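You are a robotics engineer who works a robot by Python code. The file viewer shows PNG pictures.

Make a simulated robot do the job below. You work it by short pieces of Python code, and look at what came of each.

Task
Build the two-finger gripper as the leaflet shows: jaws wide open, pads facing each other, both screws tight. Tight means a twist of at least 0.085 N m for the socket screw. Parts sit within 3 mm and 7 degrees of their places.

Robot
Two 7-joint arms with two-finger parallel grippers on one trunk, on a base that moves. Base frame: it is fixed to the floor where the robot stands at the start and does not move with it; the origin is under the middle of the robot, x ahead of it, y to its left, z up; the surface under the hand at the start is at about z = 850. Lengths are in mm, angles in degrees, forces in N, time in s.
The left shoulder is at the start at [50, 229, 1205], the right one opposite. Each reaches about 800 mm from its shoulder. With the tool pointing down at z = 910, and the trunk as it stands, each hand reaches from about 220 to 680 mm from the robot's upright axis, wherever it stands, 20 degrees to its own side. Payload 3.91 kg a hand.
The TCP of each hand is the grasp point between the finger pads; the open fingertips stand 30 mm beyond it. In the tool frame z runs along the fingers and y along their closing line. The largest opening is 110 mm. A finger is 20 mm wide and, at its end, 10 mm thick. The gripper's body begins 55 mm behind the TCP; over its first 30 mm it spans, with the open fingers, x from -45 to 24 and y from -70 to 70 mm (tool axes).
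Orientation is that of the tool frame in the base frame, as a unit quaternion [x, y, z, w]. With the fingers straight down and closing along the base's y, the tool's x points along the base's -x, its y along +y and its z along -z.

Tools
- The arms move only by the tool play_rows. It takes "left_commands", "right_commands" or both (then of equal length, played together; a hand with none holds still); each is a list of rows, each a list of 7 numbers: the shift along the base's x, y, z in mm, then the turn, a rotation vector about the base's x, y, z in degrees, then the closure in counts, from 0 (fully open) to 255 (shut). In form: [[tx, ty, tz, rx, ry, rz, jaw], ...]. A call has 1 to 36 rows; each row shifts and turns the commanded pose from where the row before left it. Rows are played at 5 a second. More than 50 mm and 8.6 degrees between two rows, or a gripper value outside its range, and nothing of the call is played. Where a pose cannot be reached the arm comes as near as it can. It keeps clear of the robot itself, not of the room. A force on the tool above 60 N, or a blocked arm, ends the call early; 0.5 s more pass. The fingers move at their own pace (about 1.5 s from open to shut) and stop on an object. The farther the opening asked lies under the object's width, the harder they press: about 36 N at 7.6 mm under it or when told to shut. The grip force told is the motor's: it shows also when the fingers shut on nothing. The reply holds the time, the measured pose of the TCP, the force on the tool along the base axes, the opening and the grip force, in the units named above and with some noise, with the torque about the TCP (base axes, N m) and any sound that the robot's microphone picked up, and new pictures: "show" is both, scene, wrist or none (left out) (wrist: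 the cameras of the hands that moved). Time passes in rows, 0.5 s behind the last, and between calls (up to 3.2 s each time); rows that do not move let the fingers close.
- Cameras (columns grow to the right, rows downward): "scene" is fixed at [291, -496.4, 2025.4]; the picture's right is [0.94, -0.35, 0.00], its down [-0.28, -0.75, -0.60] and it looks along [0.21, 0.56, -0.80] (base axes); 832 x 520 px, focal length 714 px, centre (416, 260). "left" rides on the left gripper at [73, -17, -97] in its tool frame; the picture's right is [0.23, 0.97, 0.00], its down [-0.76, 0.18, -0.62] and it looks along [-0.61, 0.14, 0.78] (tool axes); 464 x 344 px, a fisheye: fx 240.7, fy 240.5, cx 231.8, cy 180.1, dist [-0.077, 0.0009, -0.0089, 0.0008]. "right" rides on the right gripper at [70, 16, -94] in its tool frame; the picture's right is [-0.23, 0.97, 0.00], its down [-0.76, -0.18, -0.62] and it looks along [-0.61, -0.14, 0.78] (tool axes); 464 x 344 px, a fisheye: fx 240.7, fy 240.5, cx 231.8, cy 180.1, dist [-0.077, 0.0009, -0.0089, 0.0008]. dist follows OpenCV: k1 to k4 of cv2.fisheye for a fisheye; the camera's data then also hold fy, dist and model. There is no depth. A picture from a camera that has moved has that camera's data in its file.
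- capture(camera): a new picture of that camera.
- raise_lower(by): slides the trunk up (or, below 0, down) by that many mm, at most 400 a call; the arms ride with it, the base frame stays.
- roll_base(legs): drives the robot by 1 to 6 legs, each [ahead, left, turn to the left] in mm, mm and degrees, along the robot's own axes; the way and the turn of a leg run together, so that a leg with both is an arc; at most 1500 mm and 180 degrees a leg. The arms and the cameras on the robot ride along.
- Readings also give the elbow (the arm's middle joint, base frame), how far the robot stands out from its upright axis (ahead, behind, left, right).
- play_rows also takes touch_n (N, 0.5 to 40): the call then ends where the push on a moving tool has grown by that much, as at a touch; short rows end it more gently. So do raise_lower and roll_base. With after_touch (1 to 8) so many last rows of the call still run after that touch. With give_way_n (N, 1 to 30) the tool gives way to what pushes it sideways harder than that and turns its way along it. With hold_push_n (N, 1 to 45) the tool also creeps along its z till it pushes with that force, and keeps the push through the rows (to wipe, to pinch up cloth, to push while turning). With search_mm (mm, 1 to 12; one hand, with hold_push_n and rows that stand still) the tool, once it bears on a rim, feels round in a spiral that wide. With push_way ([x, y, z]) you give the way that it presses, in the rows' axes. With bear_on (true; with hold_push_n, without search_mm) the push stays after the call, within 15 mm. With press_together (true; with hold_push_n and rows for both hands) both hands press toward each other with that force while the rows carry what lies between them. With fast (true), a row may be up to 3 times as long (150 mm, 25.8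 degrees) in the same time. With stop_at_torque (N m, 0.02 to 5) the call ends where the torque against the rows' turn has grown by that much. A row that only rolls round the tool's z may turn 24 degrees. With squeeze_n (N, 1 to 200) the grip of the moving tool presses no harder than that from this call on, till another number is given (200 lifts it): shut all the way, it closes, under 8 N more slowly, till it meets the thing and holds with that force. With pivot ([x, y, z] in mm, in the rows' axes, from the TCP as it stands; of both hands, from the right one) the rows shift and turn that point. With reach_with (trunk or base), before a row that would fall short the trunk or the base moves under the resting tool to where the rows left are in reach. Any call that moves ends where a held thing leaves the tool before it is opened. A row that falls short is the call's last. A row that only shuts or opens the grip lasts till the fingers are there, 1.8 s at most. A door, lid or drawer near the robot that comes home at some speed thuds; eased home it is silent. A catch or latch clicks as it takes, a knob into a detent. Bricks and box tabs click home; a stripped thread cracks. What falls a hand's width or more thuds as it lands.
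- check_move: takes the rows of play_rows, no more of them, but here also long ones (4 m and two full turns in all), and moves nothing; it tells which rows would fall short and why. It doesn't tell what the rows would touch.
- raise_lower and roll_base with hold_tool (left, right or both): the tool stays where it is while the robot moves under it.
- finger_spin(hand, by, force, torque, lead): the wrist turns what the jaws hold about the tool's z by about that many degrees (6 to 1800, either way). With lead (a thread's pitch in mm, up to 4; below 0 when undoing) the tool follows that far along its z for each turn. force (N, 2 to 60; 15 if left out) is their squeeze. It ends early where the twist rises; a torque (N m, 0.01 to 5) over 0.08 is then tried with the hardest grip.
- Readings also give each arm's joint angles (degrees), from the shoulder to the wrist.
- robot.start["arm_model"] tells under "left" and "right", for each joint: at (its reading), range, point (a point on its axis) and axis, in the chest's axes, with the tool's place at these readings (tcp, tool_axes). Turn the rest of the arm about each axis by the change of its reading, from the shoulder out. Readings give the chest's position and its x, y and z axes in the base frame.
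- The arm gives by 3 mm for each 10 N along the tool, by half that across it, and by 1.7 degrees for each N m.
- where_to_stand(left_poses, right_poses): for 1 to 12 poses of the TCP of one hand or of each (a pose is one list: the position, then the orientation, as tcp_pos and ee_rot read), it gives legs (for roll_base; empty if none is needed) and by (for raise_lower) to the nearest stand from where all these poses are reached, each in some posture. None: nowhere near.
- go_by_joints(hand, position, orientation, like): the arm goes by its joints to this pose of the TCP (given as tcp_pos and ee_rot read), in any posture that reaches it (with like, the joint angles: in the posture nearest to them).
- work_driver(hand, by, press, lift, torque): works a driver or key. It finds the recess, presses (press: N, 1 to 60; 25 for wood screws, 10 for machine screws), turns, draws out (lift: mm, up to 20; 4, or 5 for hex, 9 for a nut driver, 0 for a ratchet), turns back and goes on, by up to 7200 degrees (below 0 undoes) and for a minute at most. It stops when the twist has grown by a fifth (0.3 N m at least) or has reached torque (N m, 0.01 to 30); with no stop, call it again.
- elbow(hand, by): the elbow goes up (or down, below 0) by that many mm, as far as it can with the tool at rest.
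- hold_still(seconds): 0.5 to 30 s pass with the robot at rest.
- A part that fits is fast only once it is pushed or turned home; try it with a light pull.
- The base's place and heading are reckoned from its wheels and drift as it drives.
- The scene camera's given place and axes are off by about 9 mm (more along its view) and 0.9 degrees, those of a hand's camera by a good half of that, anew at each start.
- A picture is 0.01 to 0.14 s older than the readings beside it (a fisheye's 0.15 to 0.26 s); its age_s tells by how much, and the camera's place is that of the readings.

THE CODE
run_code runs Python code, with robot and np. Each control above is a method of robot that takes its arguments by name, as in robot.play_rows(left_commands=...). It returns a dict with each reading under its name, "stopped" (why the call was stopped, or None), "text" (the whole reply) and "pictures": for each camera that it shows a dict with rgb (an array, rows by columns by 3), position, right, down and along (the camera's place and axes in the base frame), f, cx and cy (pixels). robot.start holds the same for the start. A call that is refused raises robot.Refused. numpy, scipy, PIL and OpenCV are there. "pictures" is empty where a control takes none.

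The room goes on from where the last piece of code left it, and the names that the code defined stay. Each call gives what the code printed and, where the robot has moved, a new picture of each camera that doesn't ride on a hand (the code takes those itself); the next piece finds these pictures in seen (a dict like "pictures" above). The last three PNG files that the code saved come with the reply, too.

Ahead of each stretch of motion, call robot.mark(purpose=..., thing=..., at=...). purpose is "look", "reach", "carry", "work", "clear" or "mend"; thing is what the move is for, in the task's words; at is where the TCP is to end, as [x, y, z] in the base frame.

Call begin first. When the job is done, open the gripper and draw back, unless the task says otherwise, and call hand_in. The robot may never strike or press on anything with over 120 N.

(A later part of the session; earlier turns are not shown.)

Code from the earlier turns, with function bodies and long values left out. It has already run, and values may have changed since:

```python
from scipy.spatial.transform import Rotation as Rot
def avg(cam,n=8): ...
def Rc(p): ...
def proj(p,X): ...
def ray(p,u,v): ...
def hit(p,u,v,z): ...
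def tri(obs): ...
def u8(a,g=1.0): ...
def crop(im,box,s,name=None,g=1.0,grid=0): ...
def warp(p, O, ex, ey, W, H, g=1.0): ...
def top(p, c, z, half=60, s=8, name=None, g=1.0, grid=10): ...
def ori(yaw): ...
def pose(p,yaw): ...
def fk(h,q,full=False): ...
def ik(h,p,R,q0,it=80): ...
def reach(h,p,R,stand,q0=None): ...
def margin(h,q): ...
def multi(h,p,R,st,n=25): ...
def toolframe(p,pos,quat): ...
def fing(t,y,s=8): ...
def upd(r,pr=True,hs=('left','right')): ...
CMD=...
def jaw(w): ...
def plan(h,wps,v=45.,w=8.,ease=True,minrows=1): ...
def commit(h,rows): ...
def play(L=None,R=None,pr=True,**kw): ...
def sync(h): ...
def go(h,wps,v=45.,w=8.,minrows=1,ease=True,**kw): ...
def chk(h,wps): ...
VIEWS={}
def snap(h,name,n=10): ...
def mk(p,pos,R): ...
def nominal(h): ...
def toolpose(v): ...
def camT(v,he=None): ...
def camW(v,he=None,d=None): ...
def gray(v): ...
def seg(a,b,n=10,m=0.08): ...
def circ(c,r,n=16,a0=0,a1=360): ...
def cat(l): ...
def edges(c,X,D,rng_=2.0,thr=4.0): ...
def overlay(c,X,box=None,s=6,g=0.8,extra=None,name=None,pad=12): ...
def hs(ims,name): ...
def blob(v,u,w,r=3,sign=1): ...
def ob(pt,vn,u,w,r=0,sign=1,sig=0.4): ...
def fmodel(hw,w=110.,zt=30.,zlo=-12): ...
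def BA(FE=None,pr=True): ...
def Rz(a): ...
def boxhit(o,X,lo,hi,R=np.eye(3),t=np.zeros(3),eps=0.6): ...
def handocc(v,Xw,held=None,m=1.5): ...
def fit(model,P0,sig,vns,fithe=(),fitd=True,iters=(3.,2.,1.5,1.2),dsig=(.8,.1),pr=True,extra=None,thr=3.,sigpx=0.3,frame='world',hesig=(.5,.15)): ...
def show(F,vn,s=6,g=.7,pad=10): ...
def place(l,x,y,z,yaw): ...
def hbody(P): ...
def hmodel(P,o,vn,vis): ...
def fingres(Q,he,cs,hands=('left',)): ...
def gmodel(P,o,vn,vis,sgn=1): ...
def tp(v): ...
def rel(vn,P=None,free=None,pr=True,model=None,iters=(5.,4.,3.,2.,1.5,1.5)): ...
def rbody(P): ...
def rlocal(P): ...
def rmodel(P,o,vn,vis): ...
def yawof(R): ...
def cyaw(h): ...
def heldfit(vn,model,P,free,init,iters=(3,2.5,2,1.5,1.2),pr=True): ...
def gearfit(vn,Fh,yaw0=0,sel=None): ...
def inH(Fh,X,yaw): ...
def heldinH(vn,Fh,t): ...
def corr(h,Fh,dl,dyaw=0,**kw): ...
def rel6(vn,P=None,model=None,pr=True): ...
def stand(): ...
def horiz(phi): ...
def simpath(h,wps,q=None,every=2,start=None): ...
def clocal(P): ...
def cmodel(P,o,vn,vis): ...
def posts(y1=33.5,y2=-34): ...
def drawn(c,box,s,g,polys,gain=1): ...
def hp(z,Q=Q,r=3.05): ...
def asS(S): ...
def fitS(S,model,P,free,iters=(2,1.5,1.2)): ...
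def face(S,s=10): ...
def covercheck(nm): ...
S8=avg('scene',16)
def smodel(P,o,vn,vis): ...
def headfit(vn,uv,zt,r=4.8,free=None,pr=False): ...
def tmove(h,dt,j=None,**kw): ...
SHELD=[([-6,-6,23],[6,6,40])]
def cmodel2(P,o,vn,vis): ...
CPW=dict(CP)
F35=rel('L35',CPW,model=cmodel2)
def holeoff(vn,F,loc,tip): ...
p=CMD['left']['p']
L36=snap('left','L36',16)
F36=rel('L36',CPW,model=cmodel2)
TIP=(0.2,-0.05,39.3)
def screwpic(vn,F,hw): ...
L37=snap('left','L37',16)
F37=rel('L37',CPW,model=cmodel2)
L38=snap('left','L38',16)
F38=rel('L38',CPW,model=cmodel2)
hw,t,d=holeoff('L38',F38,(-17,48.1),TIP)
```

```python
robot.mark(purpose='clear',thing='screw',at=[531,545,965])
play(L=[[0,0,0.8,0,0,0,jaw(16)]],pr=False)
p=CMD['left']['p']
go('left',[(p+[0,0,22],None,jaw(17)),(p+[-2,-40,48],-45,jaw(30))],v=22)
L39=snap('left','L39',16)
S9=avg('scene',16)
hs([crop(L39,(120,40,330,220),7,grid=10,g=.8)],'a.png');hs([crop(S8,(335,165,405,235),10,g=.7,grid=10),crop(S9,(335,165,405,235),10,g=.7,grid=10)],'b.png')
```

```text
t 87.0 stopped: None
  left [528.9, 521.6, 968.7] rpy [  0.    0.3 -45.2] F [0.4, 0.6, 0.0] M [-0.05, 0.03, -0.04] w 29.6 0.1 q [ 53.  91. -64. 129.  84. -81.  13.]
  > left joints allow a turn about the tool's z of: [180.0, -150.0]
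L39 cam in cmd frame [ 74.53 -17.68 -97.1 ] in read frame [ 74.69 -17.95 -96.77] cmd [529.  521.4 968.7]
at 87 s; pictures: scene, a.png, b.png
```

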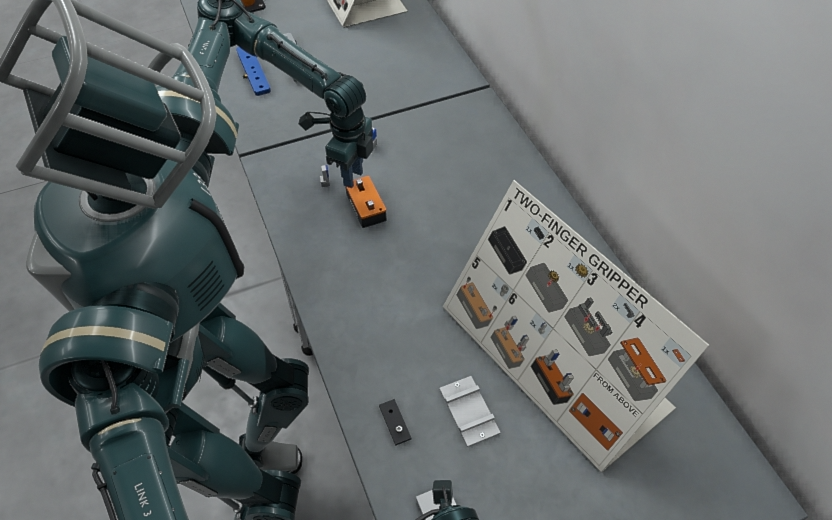

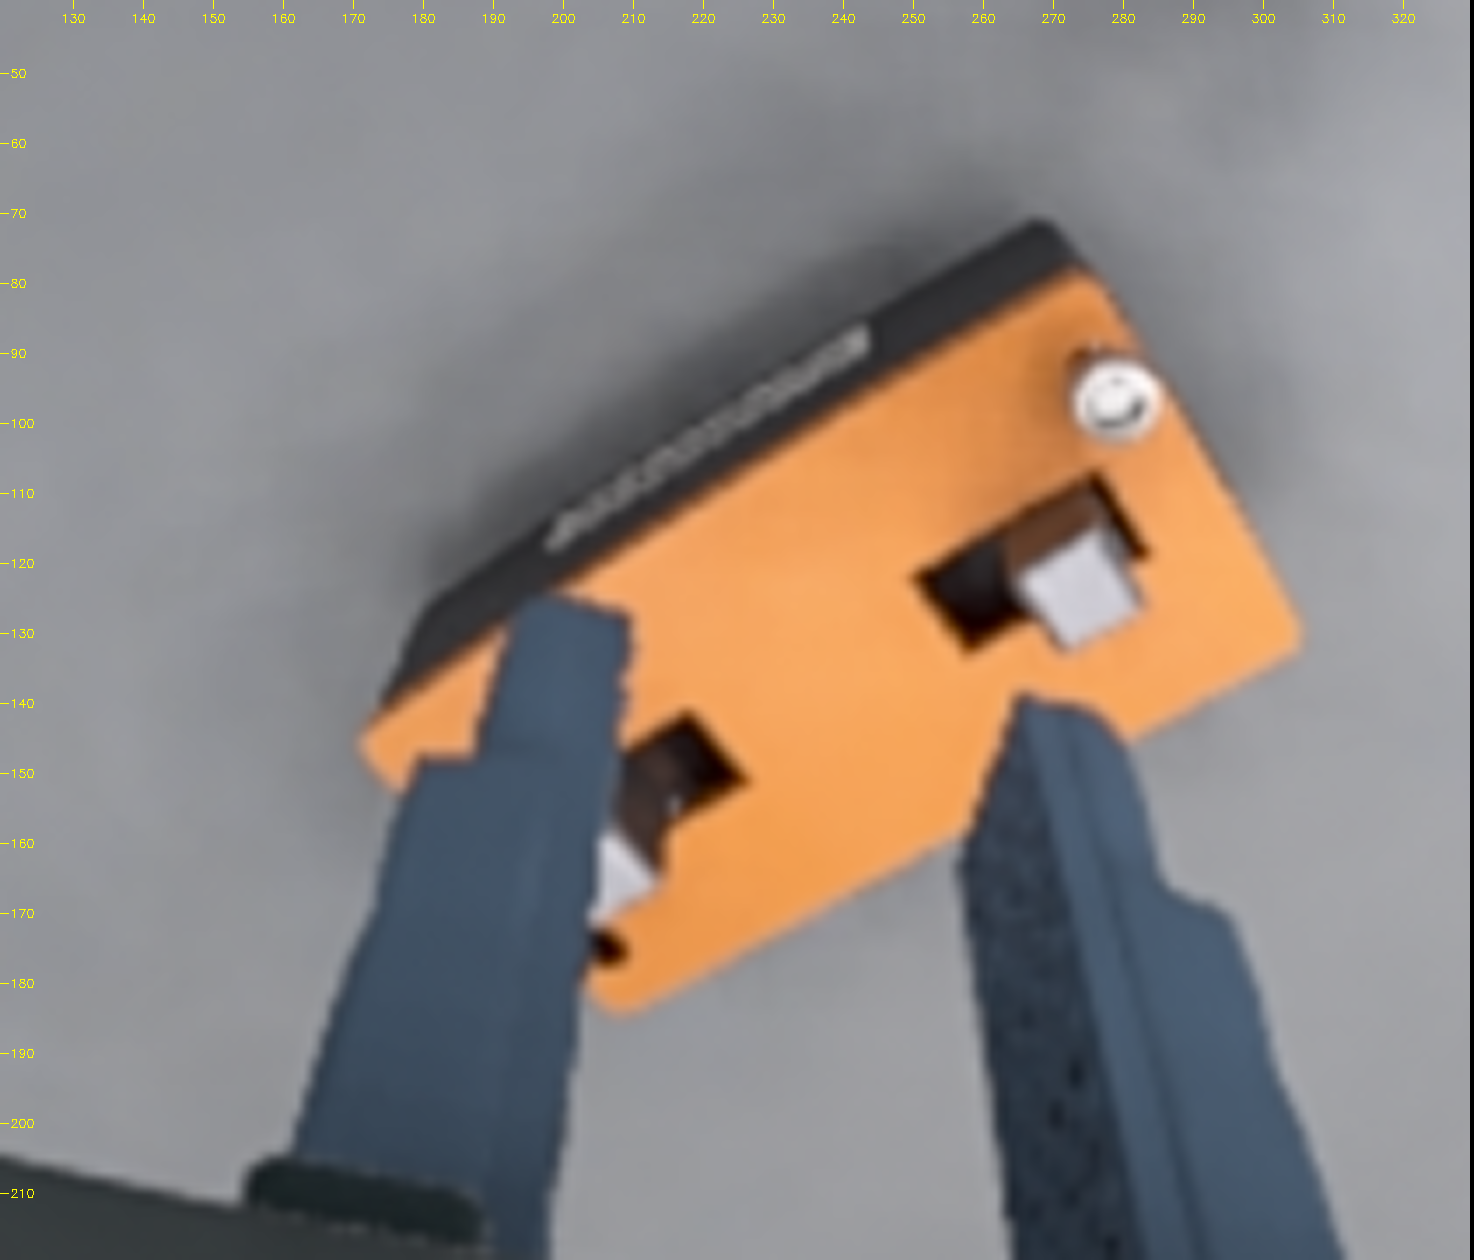

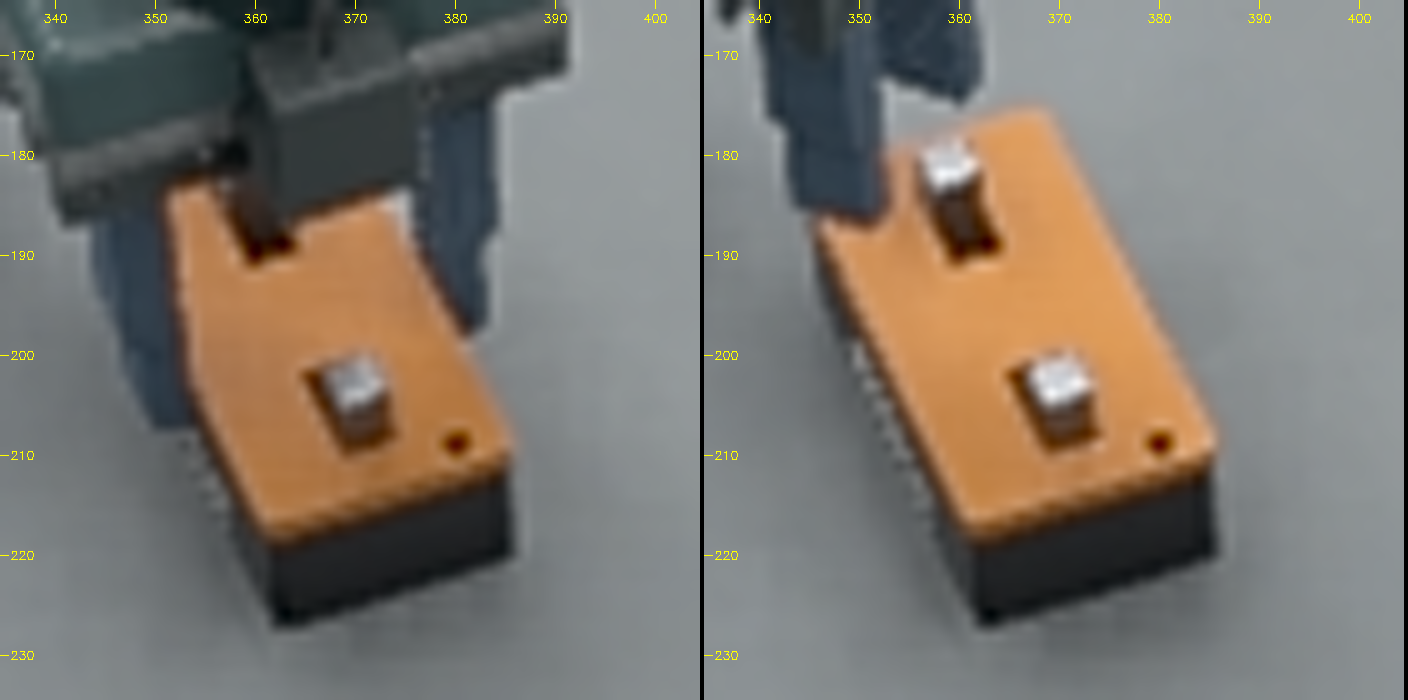

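```python
L39['cocc']=[([-22.5,42.5,0],[-11.5,53.5,12])]
F39=rel('L39',CPW,model=cmodel2);Q=F39['P']
print('head A in cover',[inH(F39,hit(F39['cs']['L39'],278.8,96.6,Q['z']+z),0)[:3] for z in (9,11)])
robot.mark(purpose='reach',thing='second screw',at=[446.7,-2.5,888])
wps=[((462,60,950),-10,jaw(22)),((446.8,-2.9,903),-6,jaw(20))]
go('left',wps,v=44)
L40=snap('left','L40',16);c=camT(L40)
a=headfit('L40',blob(L40,*proj(c,[0,0,39]),9),39.3,r=4.72,free=dict(x=3,y=3,r=.2));print(a['P'])
hs([show(a,'L40',10,pad=40)],'a.png')
```

```text
{'x': '548.85±0.12', 'y': '513.28±0.06', 'z': '885.54±0.26', 'yaw': '2.64±0.09'}
  L39 74 med 0.11 rms 0.24 None
head A in cover [array([-16.47,  48.55,   9.  ]), array([-17.25,  48.58,  11.  ])]
t 90.1 stopped: None
  left [447.9, -3.3, 902.0] rpy [ 0.2 -0.1 -6.3] F [0.2, -1.0, -0.9] M [-0.01, -0.03, 0.0] w 20.8 0.0 q [ 67. -14. -83.  65.  65. -92.  90.]
  > left joints allow a turn about the tool's z of: [260.0, -90.0]
L40 cam in cmd frame [ 70.83 -18.71 -96.9 ] in read frame [ 71.69 -18.41 -98.1 ] cmd [446.8  -2.9 903. ]
{'x': np.float64(3.5169584800320983), 'y': np.float64(-1.1030280562337313), 'z': 39.3, 'r': np.float64(4.749660428493273)}
at 90 s; pictures: scene, a.png
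```

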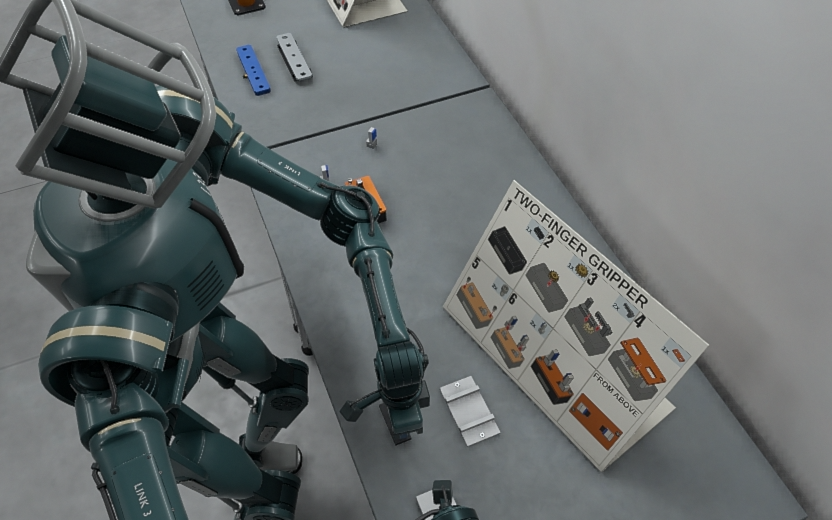

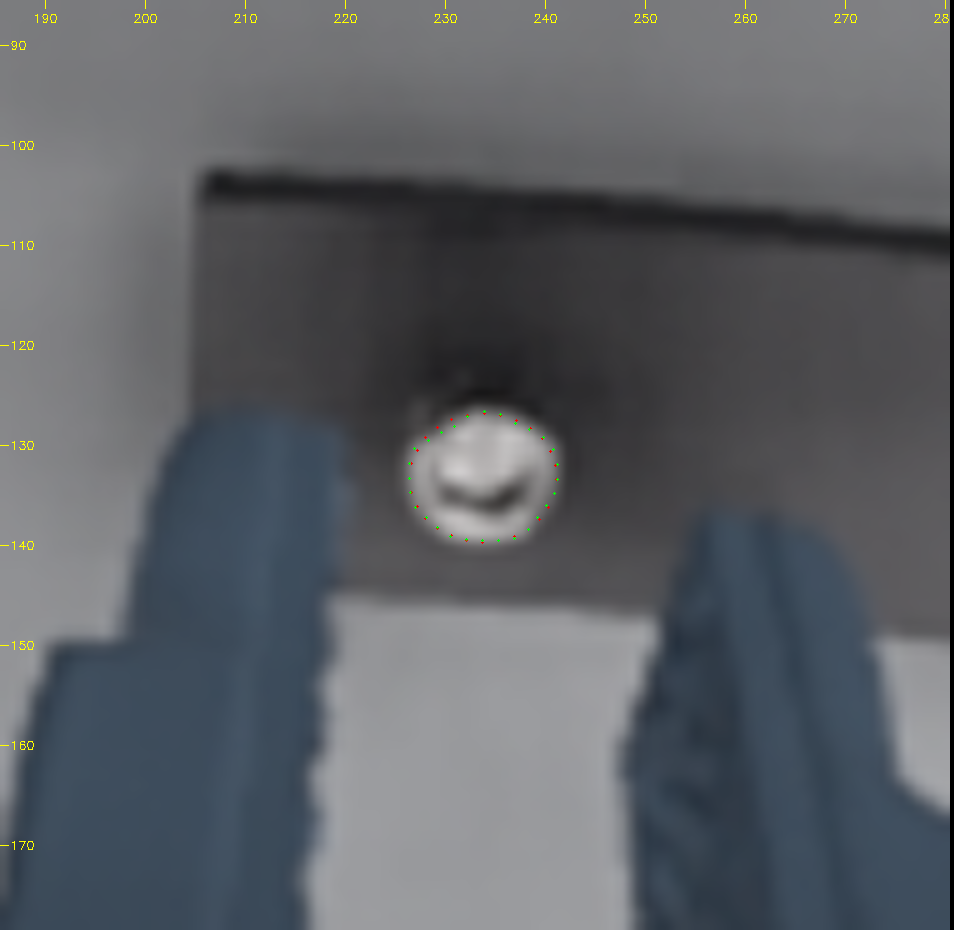

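```python
def platefit(vn,hx,hy,hz,yaw,which):
    def m(P,o,vn,vis):
        a,b,t=40.1,14.95,P['t'];l=[circ([0,0,0],4.73,28)];y0=-20*which
        l+=[seg([-b,y0-a,t],[-b,y0+a,t],24),seg([b,y0-a,t+6],[b,y0+a,t+6],24)]+[seg([-b,y0+s*a,t],[b,y0+s*a,t],12) for s in(-1,1)]
        X,D=place(l,P['x'],P['y'],P['z'],P['yaw'])
        if not vis: return X,D
        v=VIEWS[vn];T,R=toolpose(v);return X,D,~handocc(v,X@R.T+T,m=1.)|(np.arange(len(X))<28)
    return fit(m,dict(x=hx,y=hy,z=hz,yaw=yaw,t=8.2),dict(x=2,y=2,z=2,yaw=2,t=.6),[vn],fitd=False,frame='tool',iters=(2,1.5,1.2),thr=5)
a33=platefit('L33',.15,.42,40.5,-6.4,1);a34=platefit('L34',.17,-.45,24.4,-6.4,1);a40=platefit('L40',4,-1.2,38.3,-8.7,-1)
hs([show(a40,'L40',8)],'a.png')
```

```text
{'x': '0.09±0.11', 'y': '0.41±0.05', 'z': '40.64±0.23', 'yaw': '-6.69±0.12', 't': '9.13±0.17'}
  L33 83 med 0.20 rms 0.26 [-0.88  0.68  0.13  0.02  0.03 -0.05]
{'x': '0.10±0.10', 'y': '-0.43±0.05', 'z': '24.56±0.19', 'yaw': '-6.59±0.11', 't': '9.01±0.15'}
  L34 79 med 0.20 rms 0.27 None
{'x': '3.11±0.10', 'y': '-1.06±0.06', 'z': '40.11±0.24', 'yaw': '-9.01±0.13', 't': '9.11±0.18'}
  L40 83 med 0.19 rms 0.28 None
at 90 s; pictures: a.png
```

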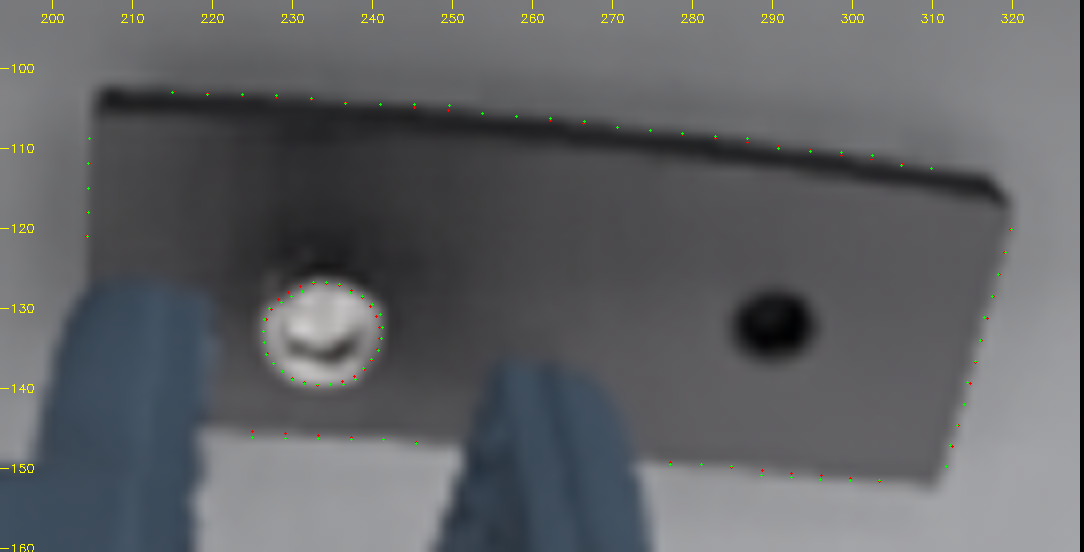

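```python
tmove('left',[3.1,-1.05,15.9],jaw(19),v=7)
L41=snap('left','L41',12)
a41=platefit('L41',0,0,24.3,-9,-1);a41=platefit('L41',a41['P']['x'],a41['P']['y'],a41['P']['z'],-9,-1)
hs([show(a41,'L41',8)],'a.png')
```

```text
t 91.2 stopped: None
  left [443.4, -5.1, 887.7] rpy [ 0.2 -0.1 -6.3] F [0.0, 0.0, 0.8] M [0.01, 0.01, 0.01] w 19.8 0.1 q [ 66. -14. -84.  64.  63. -90.  90.]
  > left joints allow a turn about the tool's z of: [260.0, -90.0]
L41 cam in cmd frame [ 73.36 -18.65 -97.2 ] in read frame [ 73.04 -17.15 -96.8 ] cmd [443.61  -3.62 887.1 ]
{'x': '0.20±0.12', 'y': '0.67±0.12', 'z': '24.13±0.31', 'yaw': '-8.94±0.12', 't': '7.40±0.20'}
  L41 64 med 0.20 rms 0.38 None
{'x': '0.19±0.12', 'y': '0.68±0.11', 'z': '24.40±0.29', 'yaw': '-8.93±0.12', 't': '7.15±0.18'}
  L41 63 med 0.19 rms 0.33 None
at 91 s; pictures: scene, a.png
```

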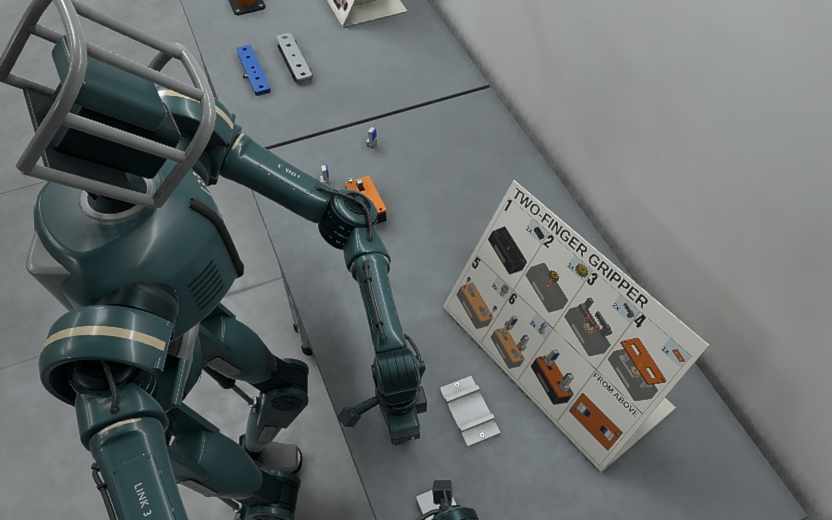

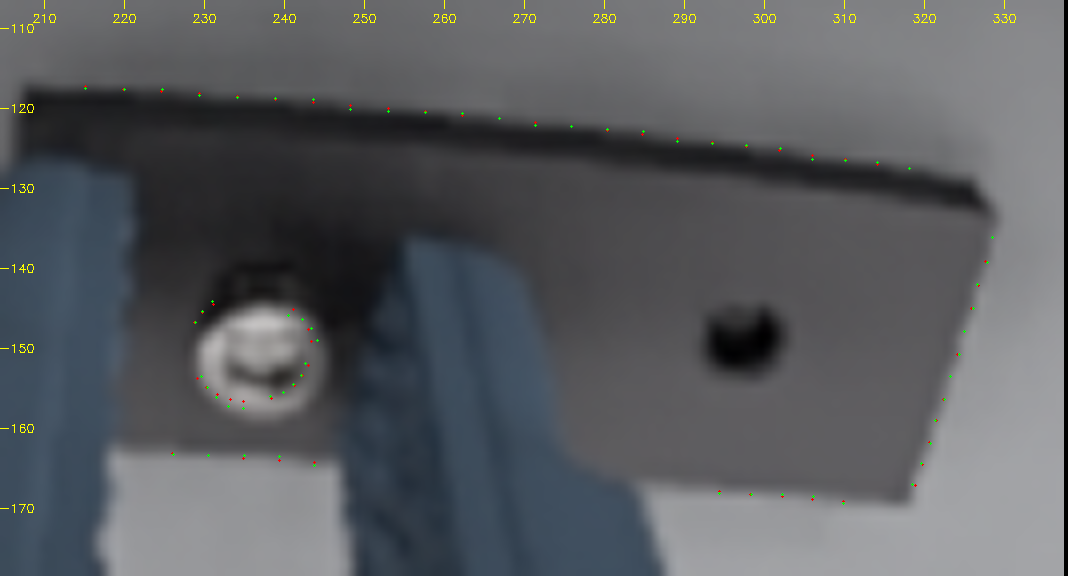

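```python
X=hit(camT(L41),237,151.8,24);print(X)
a41=platefit('L41',X[0],X[1],24,-9,-1);Q=a41['P']
hs([show(a41,'L41',8)],'a.png')
d=CMD['left']['R'].as_matrix()@[Q['x']*.8,Q['y']*.8,0];print(d)
assert np.hypot(*d[:2])<2
play(L=[[d[0],d[1],0,0,0,0,jaw(19)],[0,0,0,0,0,0,255]],squeeze_n=25)
L42=snap('left','L42',12);a42=headfit('L42',proj(camT(L42),[0,0,Q['z']]),Q['z'],r=4.73);print(a42['P']);hs([show(a42,'L42',12,pad=20)],'b.png')
```

```text
[-0.52  1.7  24.  ]
{'x': '-0.60±0.11', 'y': '1.94±0.07', 'z': '24.17±0.22', 'yaw': '-8.96±0.13', 't': '9.31±0.15'}
  L41 74 med 0.20 rms 0.28 None
[ 0.64  1.49 -0.  ]
t 92.2 stopped: None
  left [444.7, -3.1, 887.9] rpy [ 0.2 -0.1 -6.3] F [0.1, -0.1, -0.1] M [0.0, -0.03, 0.0] w 8.7 22.7 q [ 66. -14. -84.  64.  63. -90.  90.]
  > left joints allow a turn about the tool's z of: [260.0, -90.0]
L42 cam in cmd frame [ 73.88 -17.89 -97.7 ] in read frame [ 74.17 -16.98 -97.1 ] cmd [444.25  -2.13 887.1 ]
{'x': np.float64(0.8979156213913989), 'y': np.float64(0.6948946061078457), 'z': np.float64(24.174645972328776), 'r': np.float64(4.862899721211999)}
at 92 s; pictures: scene, a.png, b.png
```

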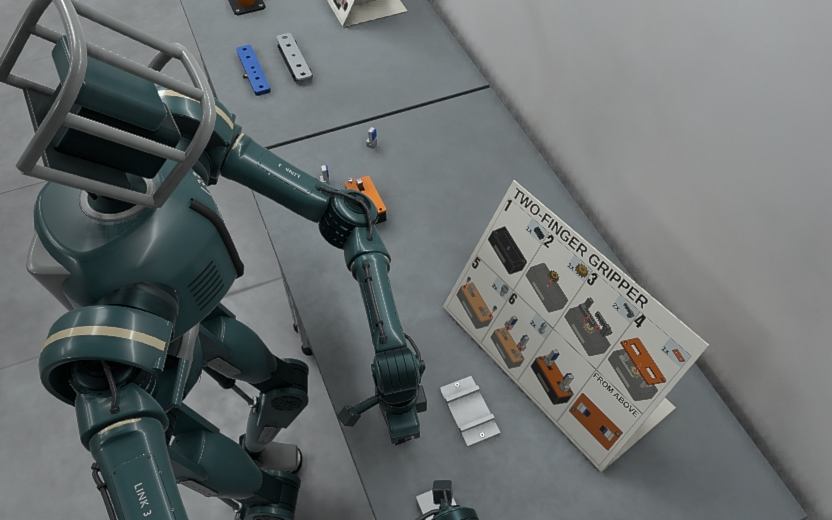

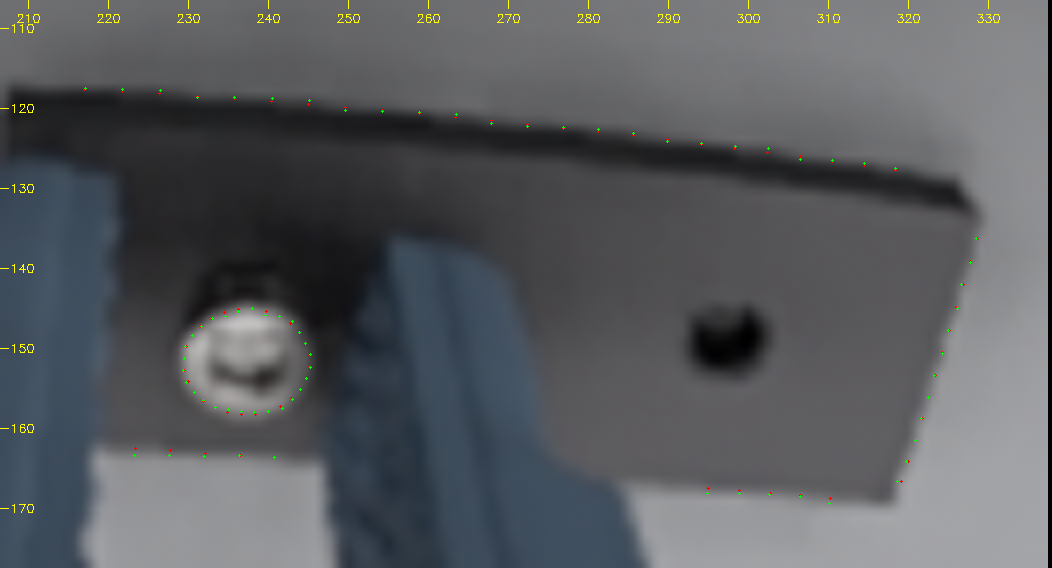

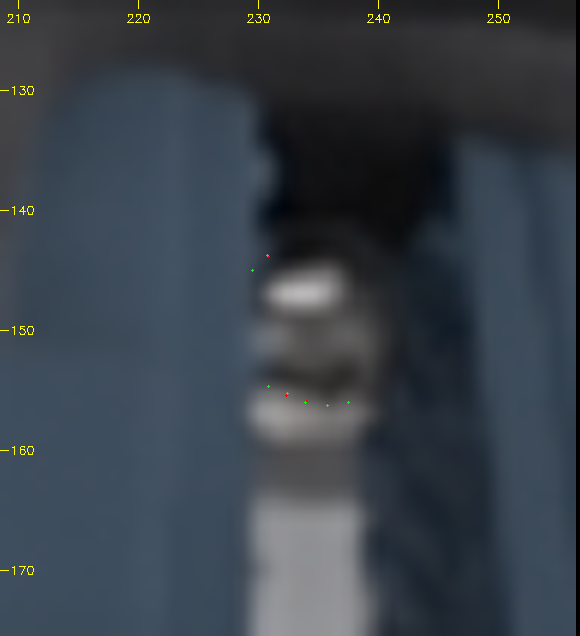

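```python
hB=np.array([551.0,513.2,884.8])+Rz(2.75)@[17,-48.1,0];print(hB)
robot.mark(purpose='carry',thing='second screw',at=[float(hB[0]),float(hB[1]),919])
p=CMD['left']['p']
rows=[[0,0,6,0,0,0,255],[0,0,12,0,0,0,255]];commit('left',rows)
t=hB+[-1.2,-0.7,0]
r2=plan('left',[(p+[6,25,50],None,None),(t+[-8,-50,60],None,None),(t+[0,0,56],None,None),(t+[0,0,46.5],None,None)],v=42)
CMD['left']['p']=p.copy();play(L=rows+r2)
L43=snap('left','L43',16);L43['held']=[([-8,-6,23],[6,6,40])];L43['cocc']=L39['cocc']
F43=rel('L43',CPW,model=cmodel2)
TIP=(-1.5,-0.05,39.0)
hw,t,d=holeoff('L43',F43,(17,-48.1),TIP);print(hw,t,d)
def screwpic(vn,F,hw,head):
    c=F['cs'][vn];T,R=toolpose(VIEWS[vn])
    pl=[(circ(hw,3.5,30)[0],(0,255,0)),(circ(TIP,2.9,24)[0]@R.T+T,(255,0,0)),(circ(head,4.75,30)[0]@R.T+T,(0,255,255))]
    hs([drawn(c,(218,122,254,166),18,.7,pl,1.3),show(F,vn,6,pad=20)],'a.png')
screwpic('L43',F43,hw,(-1.7,-.1,24.2))
```

```text
[570.29 465.97 884.8 ]
t 95.8 stopped: None
  left [569.8, 465.9, 932.7] rpy [-0.1  0.2 -6.4] F [0.5, 0.6, -0.1] M [-0.05, -0.01, 0.01] w 8.7 22.9 q [ 57.  75. -70. 119.  77. -84.  57.]
  > left joints allow a turn about the tool's z of: [230.0, -110.0]
L43 cam in cmd frame [ 72.89 -16.28 -97.9 ] in read frame [ 73.77 -17.74 -96.18] cmd [569.09 465.27 931.3 ]
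{'x': '550.97±0.06', 'y': '515.37±0.06', 'z': '884.68±0.14', 'yaw': '2.64±0.09'}
  L43 91 med 0.20 rms 0.30 None
[570.16 468.1  884.68] [571.38 466.09 892.45] [-1.22  2.02 -7.78]
at 96 s; pictures: scene, a.png
```

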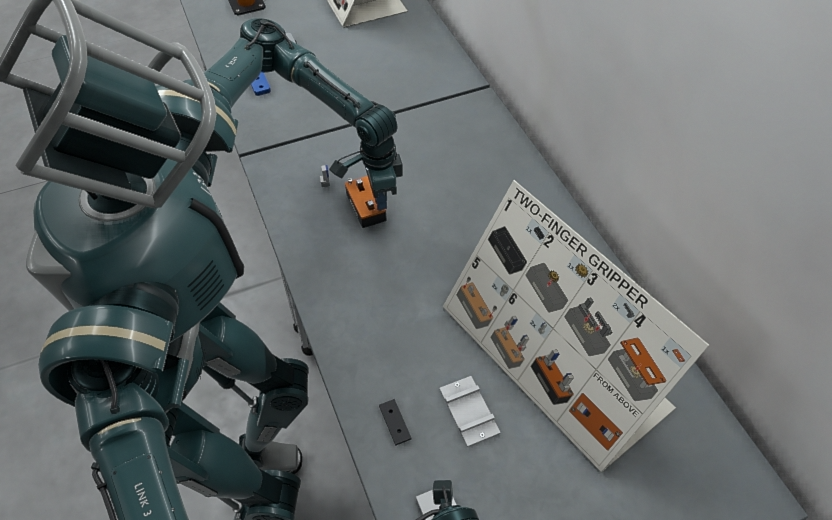

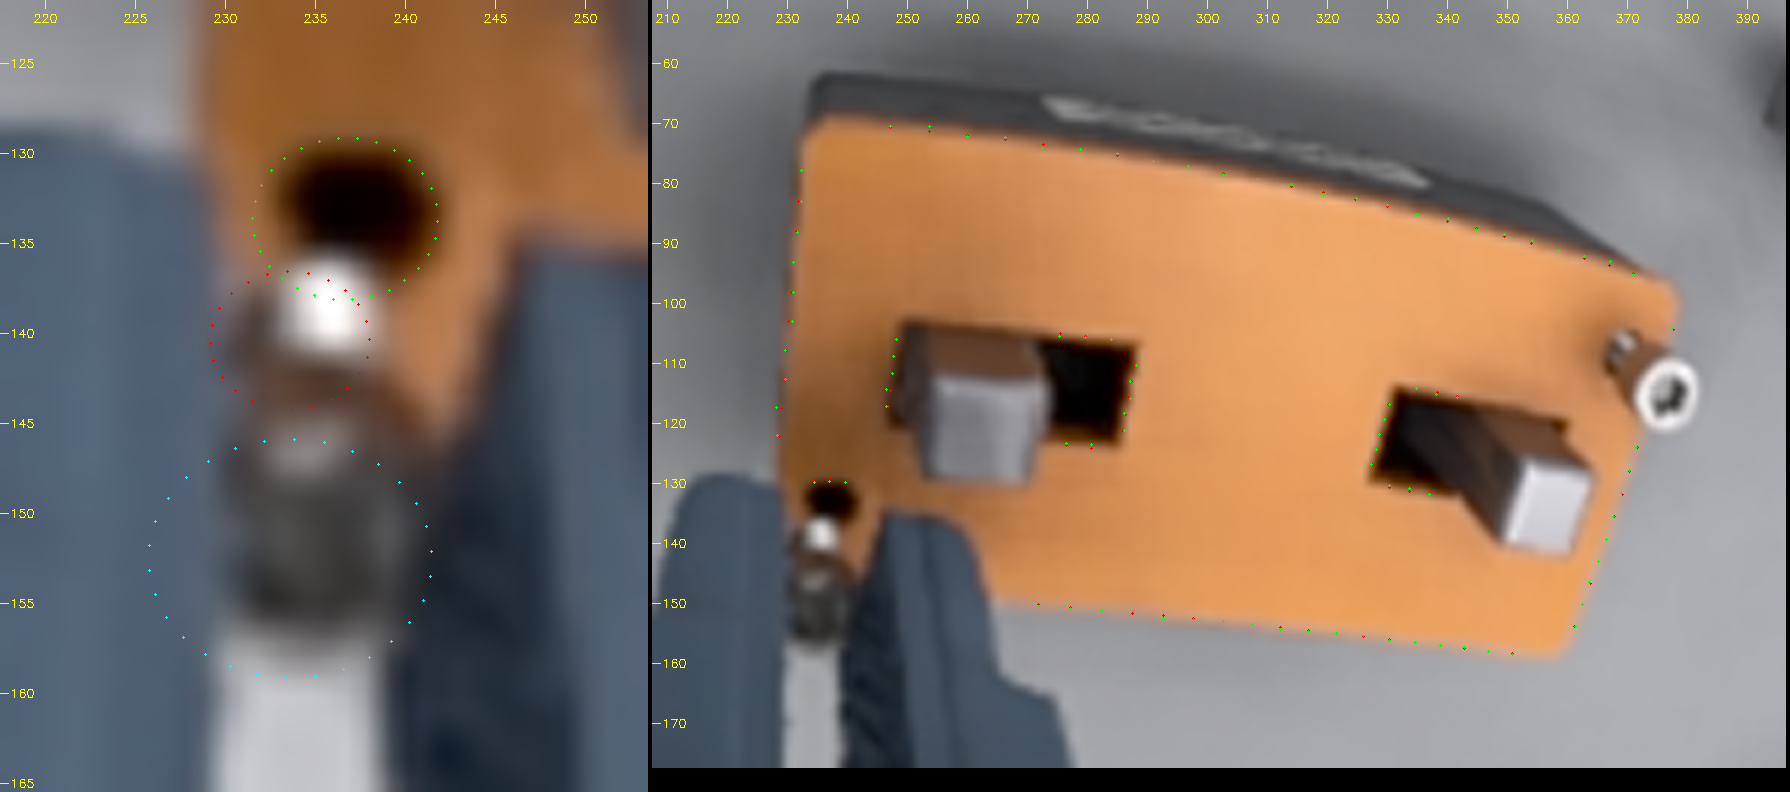

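```python
c=F43['cs']['L43'];Q=F43['P']
pc=np.array([inH(F43,hit(c,u,v,Q['z']+15),0)[:2] for u,v in[(254,112.5),(272.8,114.5),(270,130.3),(252.5,129.7)]]);print(pc,pc.mean(0))
pcn=pc.mean(0)
def clear(yaw,hole,post,off,w=9.5,hw=10):
    # smallest gap between the post (12 mm square) and the fingers, tool yaw in the cover's frame
    t=np.linspace(-6,6,25);P=np.vstack([np.c_[t,0*t+6],np.c_[t,0*t-6],np.c_[0*t+6,t],np.c_[0*t-6,t]])+post-hole
    R=ori(yaw).as_matrix()[:2,:2];L=P@R+off
    dx=abs(L[:,0])-hw;dy=np.maximum(abs(L[:,1])-(w/2+10.5),w/2-abs(L[:,1]));return np.min(np.where((dx>0)&(dy>0),np.hypot(dx,dy),np.maximum(dx,dy)))
print([(y,round(clear(y-2.7,np.array([17,-48.1]),pcn,np.array([-1.4,0])),1)) for y in range(0,-75,-6)])
TIP=(-1.2,0.3,39.1)
hw,t,d=holeoff('L43',F43,(17,-48.1),TIP);print(d)
T,R=toolpose(L43);dR=Rot.from_euler('z',-6,degrees=True);d2=hw-(T+dR.as_matrix()@R@np.array(TIP))
go('left',[(CMD['left']['p']+[d2[0],d2[1],d2[2]+2.6],dR*CMD['left']['R'],None)],v=3,w=3)
L44=snap('left','L44',16);L44['held']=L43['held'];L44['cocc']=L39['cocc']
F44=rel('L44',CPW,model=cmodel2)
hw,t,d=holeoff('L44',F44,(17,-48.1),TIP);print(hw,t,d)
screwpic('L44',F44,hw,(-1.4,-.1,24.2))
```

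```text
[[ -5.92 -40.18]
 [ -5.84 -28.88]
 [  4.93 -28.96]
 [  5.59 -39.74]] [ -0.31 -34.44]
[(0, np.float64(0.3)), (-6, np.float64(0.9)), (-12, np.float64(1.5)), (-18, np.float64(2.3)), (-24, np.float64(3.3)), (-30, np.float64(4.3)), (-36, np.float64(4.2)), (-42, np.float64(3.0)), (-48, np.float64(1.9)), (-54, np.float64(1.2)), (-60, np.float64(0.6)), (-66, np.float64(-0.2)), (-72, np.float64(-1.0))]
[-0.96  1.64 -7.68]
t 97.0 stopped: None
  left [569.0, 466.5, 926.1] rpy [  0.1   0.2 -12.4] F [-0.9, 0.3, 0.6] M [-0.01, 0.02, 0.01] w 8.7 22.5 q [ 56.  75. -70. 119.  76. -83.  51.]
  > left joints allow a turn about the tool's z of: [220.0, -120.0]
L44 cam in cmd frame [ 71.45 -17.98 -96.18] in read frame [ 72.69 -18.   -96.02] cmd [568.12 467.03 926.22]
{'x': '552.05±0.06', 'y': '513.02±0.05', 'z': '884.50±0.12', 'yaw': '2.42±0.09'}
  L44 87 med 0.10 rms 0.33 None
[571.07 465.68 884.5 ] [571.44 466.38 885.63] [-0.38 -0.71 -1.12]
at 97 s; pictures: scene, a.png
```

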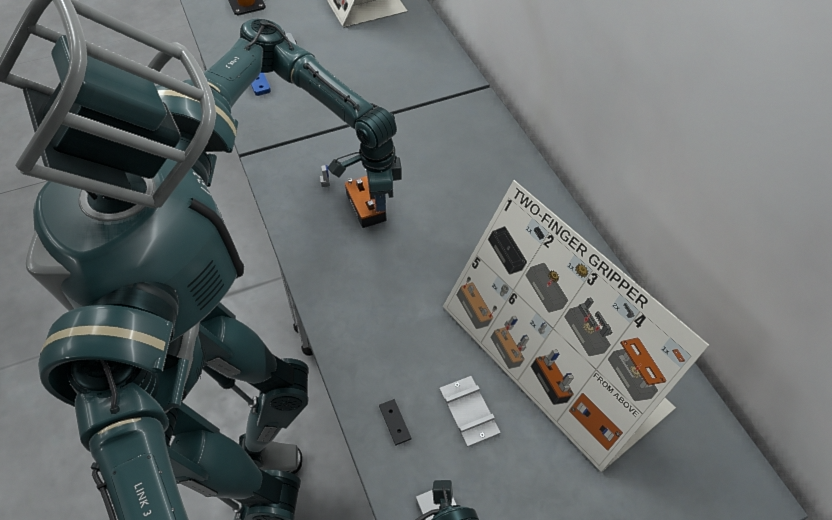

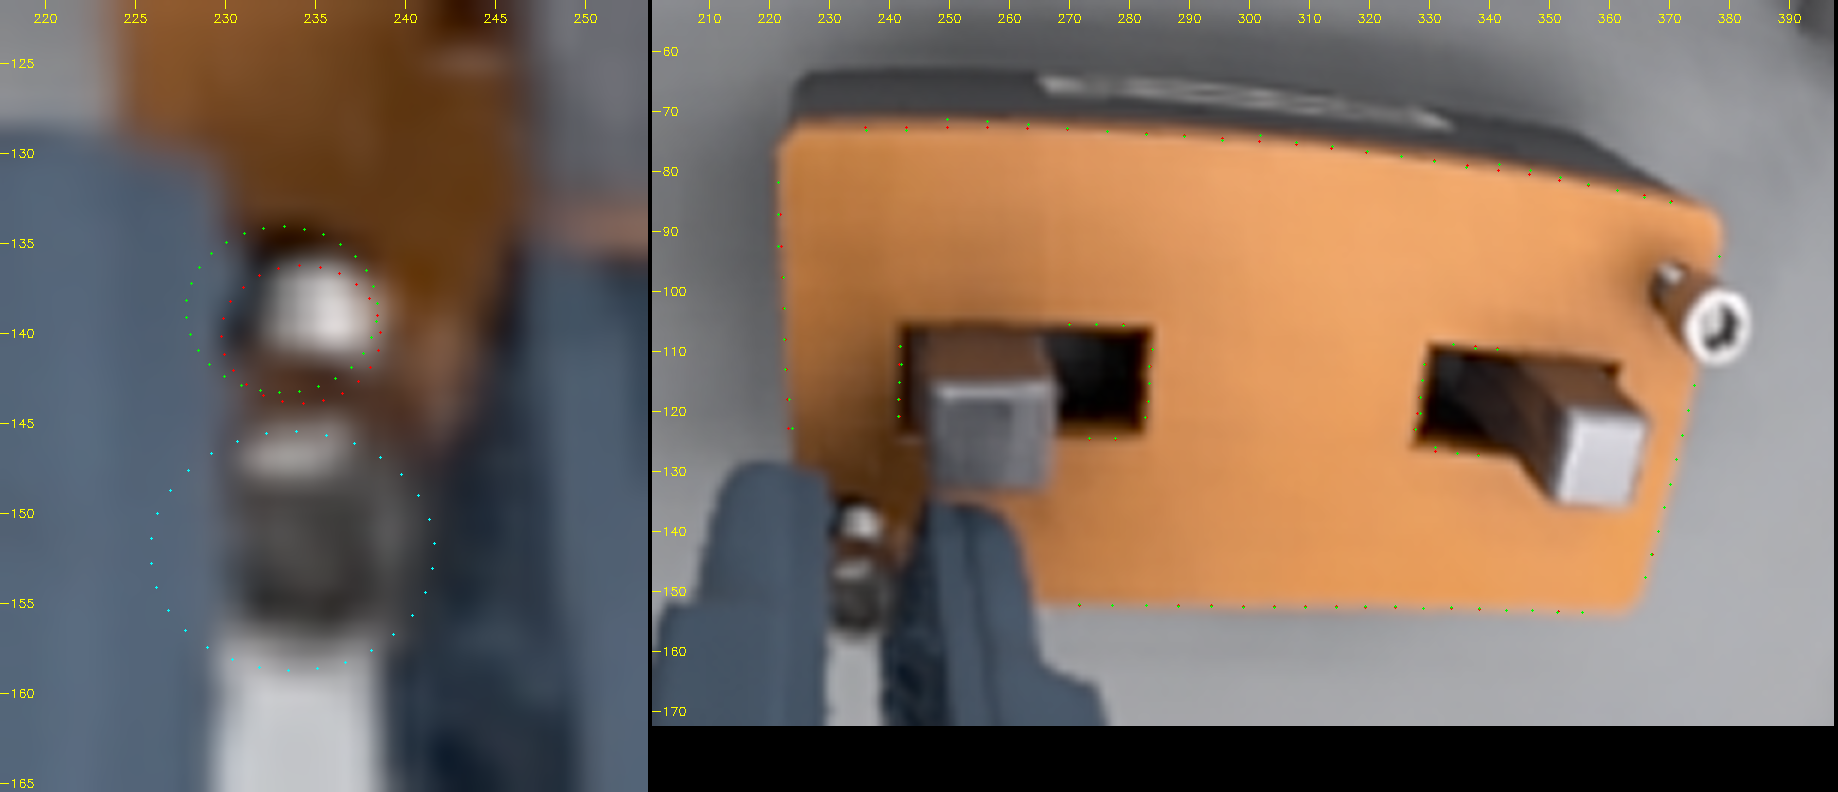

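```python
r=play(L=[[-0.35,-0.7,0,0,0,0,255]]+[[0,0,-1.0,0,0,0,255]]*9,touch_n=3.5)
L45=snap('left','L45',16);L45['held']=L43['held'];L45['cocc']=L39['cocc']
F45=rel('L45',CPW,model=cmodel2)
hw,t,d=holeoff('L45',F45,(17,-48.1),TIP);print(hw,t,d)
screwpic('L45',F45,hw,(-1.4,-.1,24.2))
```

```text
t 99.3 stopped: stopped in row 9 (left hand): the force on the tool changed by as much as was asked; the commanded pose now lies on the row's line, as far along as the tool got
  left [568.6, 465.7, 919.7] rpy [ -0.    0.2 -12.4] F [0.4, -0.1, 0.1] M [0.03, 0.02, 0.01] w 8.7 23.1 q [ 56.  75. -70. 119.  76. -82.  52.]
  > left joints allow a turn about the tool's z of: [220.0, -120.0]
  > stopped in row 9 (left hand): the force on the tool changed by as much as was asked; the commanded pose now lies on the row's line, as far along as the tool got
L45 cam in cmd frame [ 73.08 -17.77 -97.6 ] in read frame [ 73.08 -17.77 -97.6 ] cmd [568.6 465.7 919.7]
{'x': '551.73±0.06', 'y': '513.43±0.05', 'z': '885.29±0.12', 'yaw': '2.01±0.08'}
  L45 86 med 0.11 rms 0.27 None
[570.4  465.95 885.29] [570.58 465.86 880.73] [-0.17  0.1   4.56]
at 99 s; pictures: scene, a.png
```

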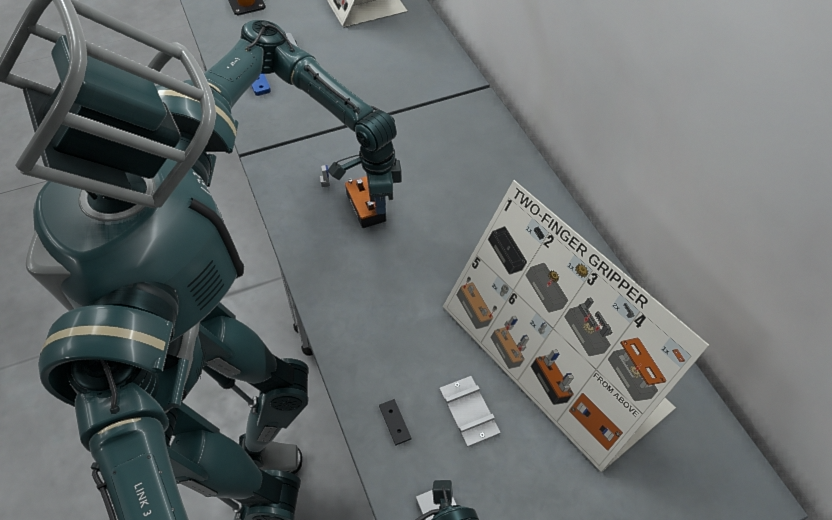

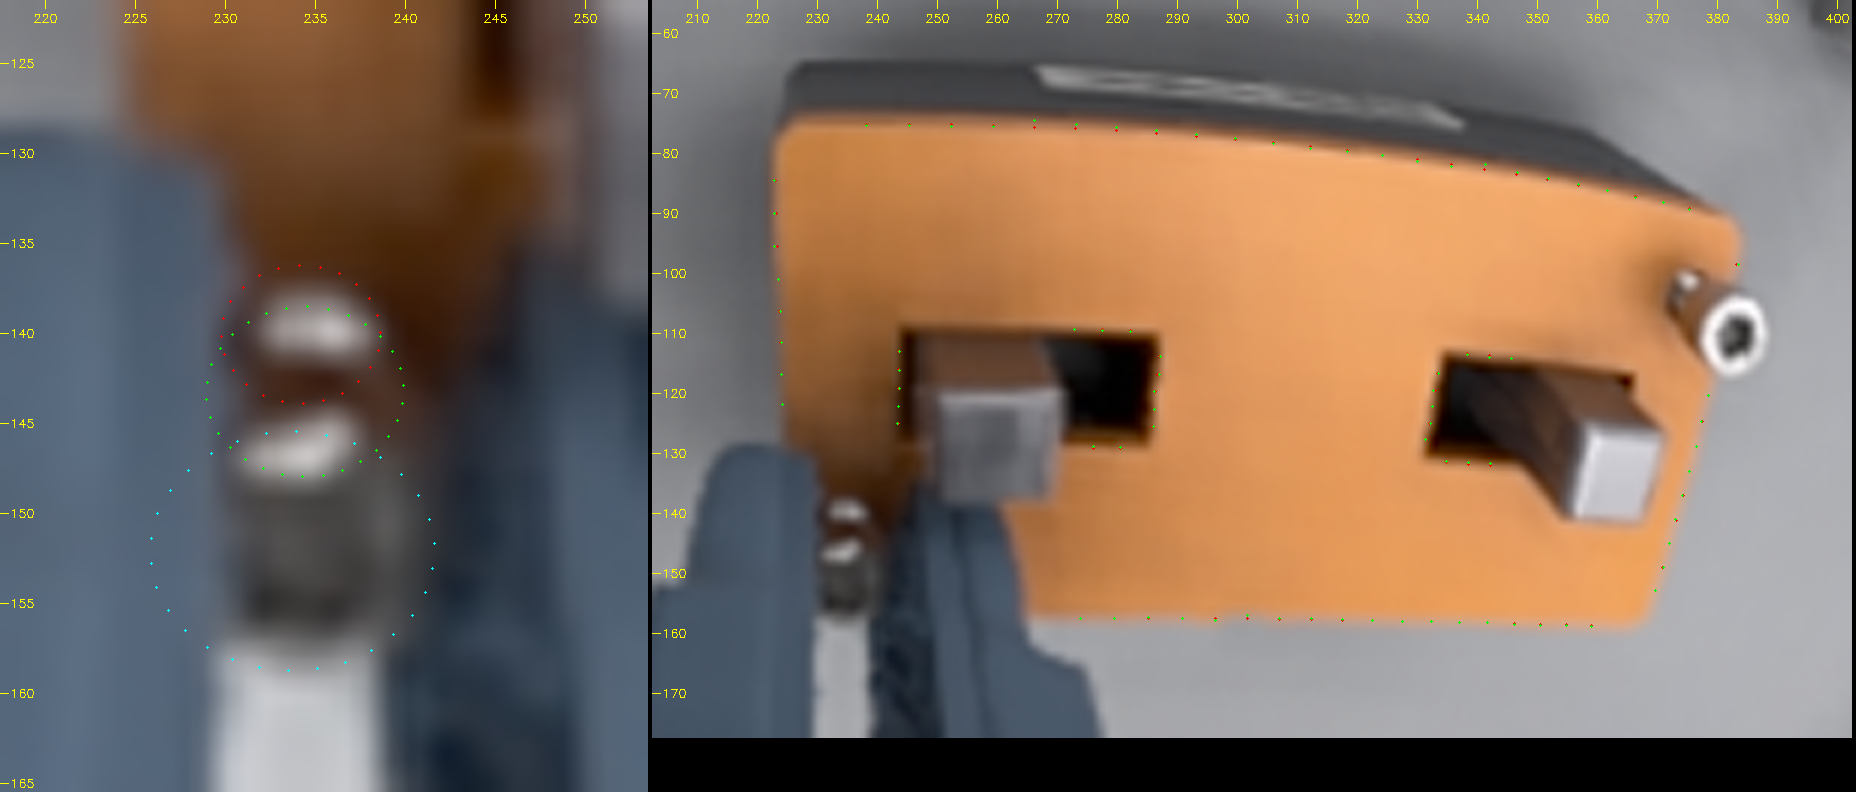

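```python
def botfit(vn,F):
    Q=F['P'];m=lambda P,o,vn,vis: place([seg([-27.8,-54,0],[-27.8,54,0],40,.06)],P['x'],P['y'],P['z'],P['yaw'])
    B=fit(m,dict(x=Q['x'],y=Q['y'],z=Q['z']-35.2,yaw=Q['yaw']),dict(x=2,yaw=2),[vn],fitd=False,iters=(2.5,2,1.2),pr=False,thr=8)
    print(vn,'cover yaw %.2f housing yaw %.2f dx %.2f'%(Q['yaw'],B['P']['yaw'],B['P']['x']-Q['x']))
for vn,F in[('L35',F35),('L36',F36),('L37',F37),('L39',F39),('L43',F43),('L44',F44),('L45',F45)]: botfit(vn,F)
```

```text
L35 cover yaw 2.82 housing yaw 2.85 dx -0.44
L36 cover yaw 2.92 housing yaw 2.82 dx -0.48
L37 cover yaw 2.56 housing yaw 2.40 dx -0.46
L39 cover yaw 2.64 housing yaw 2.94 dx 0.57
L43 cover yaw 2.64 housing yaw 2.48 dx 0.26
L44 cover yaw 2.42 housing yaw 1.46 dx 0.39
L45 cover yaw 2.01 housing yaw 1.82 dx 0.05
at 99 s; pictures: none, as the robot has not moved
```

```python
robot.mark(purpose='work',thing='second screw',at=[568.6,465.7,919.5])
pv=CMD['left']['R'].as_matrix()@[-1.3,0.1,0]
r=play(L=[[0,0,0,0,0,0,255]]*2+[[0,0,0,0,0,-8,255]]*5,hold_push_n=4,stop_at_torque=0.15,pivot=[float(x) for x in pv])
L46=snap('left','L46',10)
robot.mark(purpose='clear',thing='second screw',at=[555,450,975])
play(L=[[0,0,0.8,0,0,0,jaw(15)]],pr=False)
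p=CMD['left']['p']
go('left',[(p+[0,0,22],None,jaw(15)),(p+[-8,-10,55],-40,jaw(30))],v=22)
L47=snap('left','L47',16);L47['cocc']=L39['cocc']+[([11.5,-53.5,0],[22.5,-42.5,12])]
F47=rel('L47',CPW,model=cmodel2)
hs([crop(L46,(200,110,290,190),7,grid=10,g=.8),show(F47,'L47',7,pad=20)],'a.png')
```

```text
t 101.2 stopped: None
  left [568.7, 466.0, 919.5] rpy [ -0.1  -0.2 -52.5] F [-1.1, -2.3, 4.1] M [-0.01, 0.09, 0.01] w 8.7 22.7 q [ 56.  75. -71. 119.  76. -82.  11.]
  > left joints allow a turn about the tool's z of: [180.0, -160.0]
L46 cam in cmd frame [ 72.85 -17.94 -98.18] in read frame [ 72.85 -17.94 -98.18] cmd [568.7 466.  919.5]
t 103.3 stopped: None
  left [561.2, 457.7, 973.8] rpy [  0.2   0.1 -39.9] F [0.0, -0.3, 0.4] M [-0.02, -0.01, -0.01] w 30.5 0.1 q [ 60.  75. -66. 123.  81. -90.  27.]
  > left joints allow a turn about the tool's z of: [200.0, -140.0]
L47 cam in cmd frame [ 75.01 -17.64 -96.8 ] in read frame [ 74.47 -18.74 -98.27] cmd [560.7 456.  975.3]
{'x': '549.53±0.06', 'y': '513.64±0.05', 'z': '887.17±0.17', 'yaw': '2.27±0.08'}
  L47 90 med 0.10 rms 0.15 None
at 103 s; pictures: scene, a.png
```

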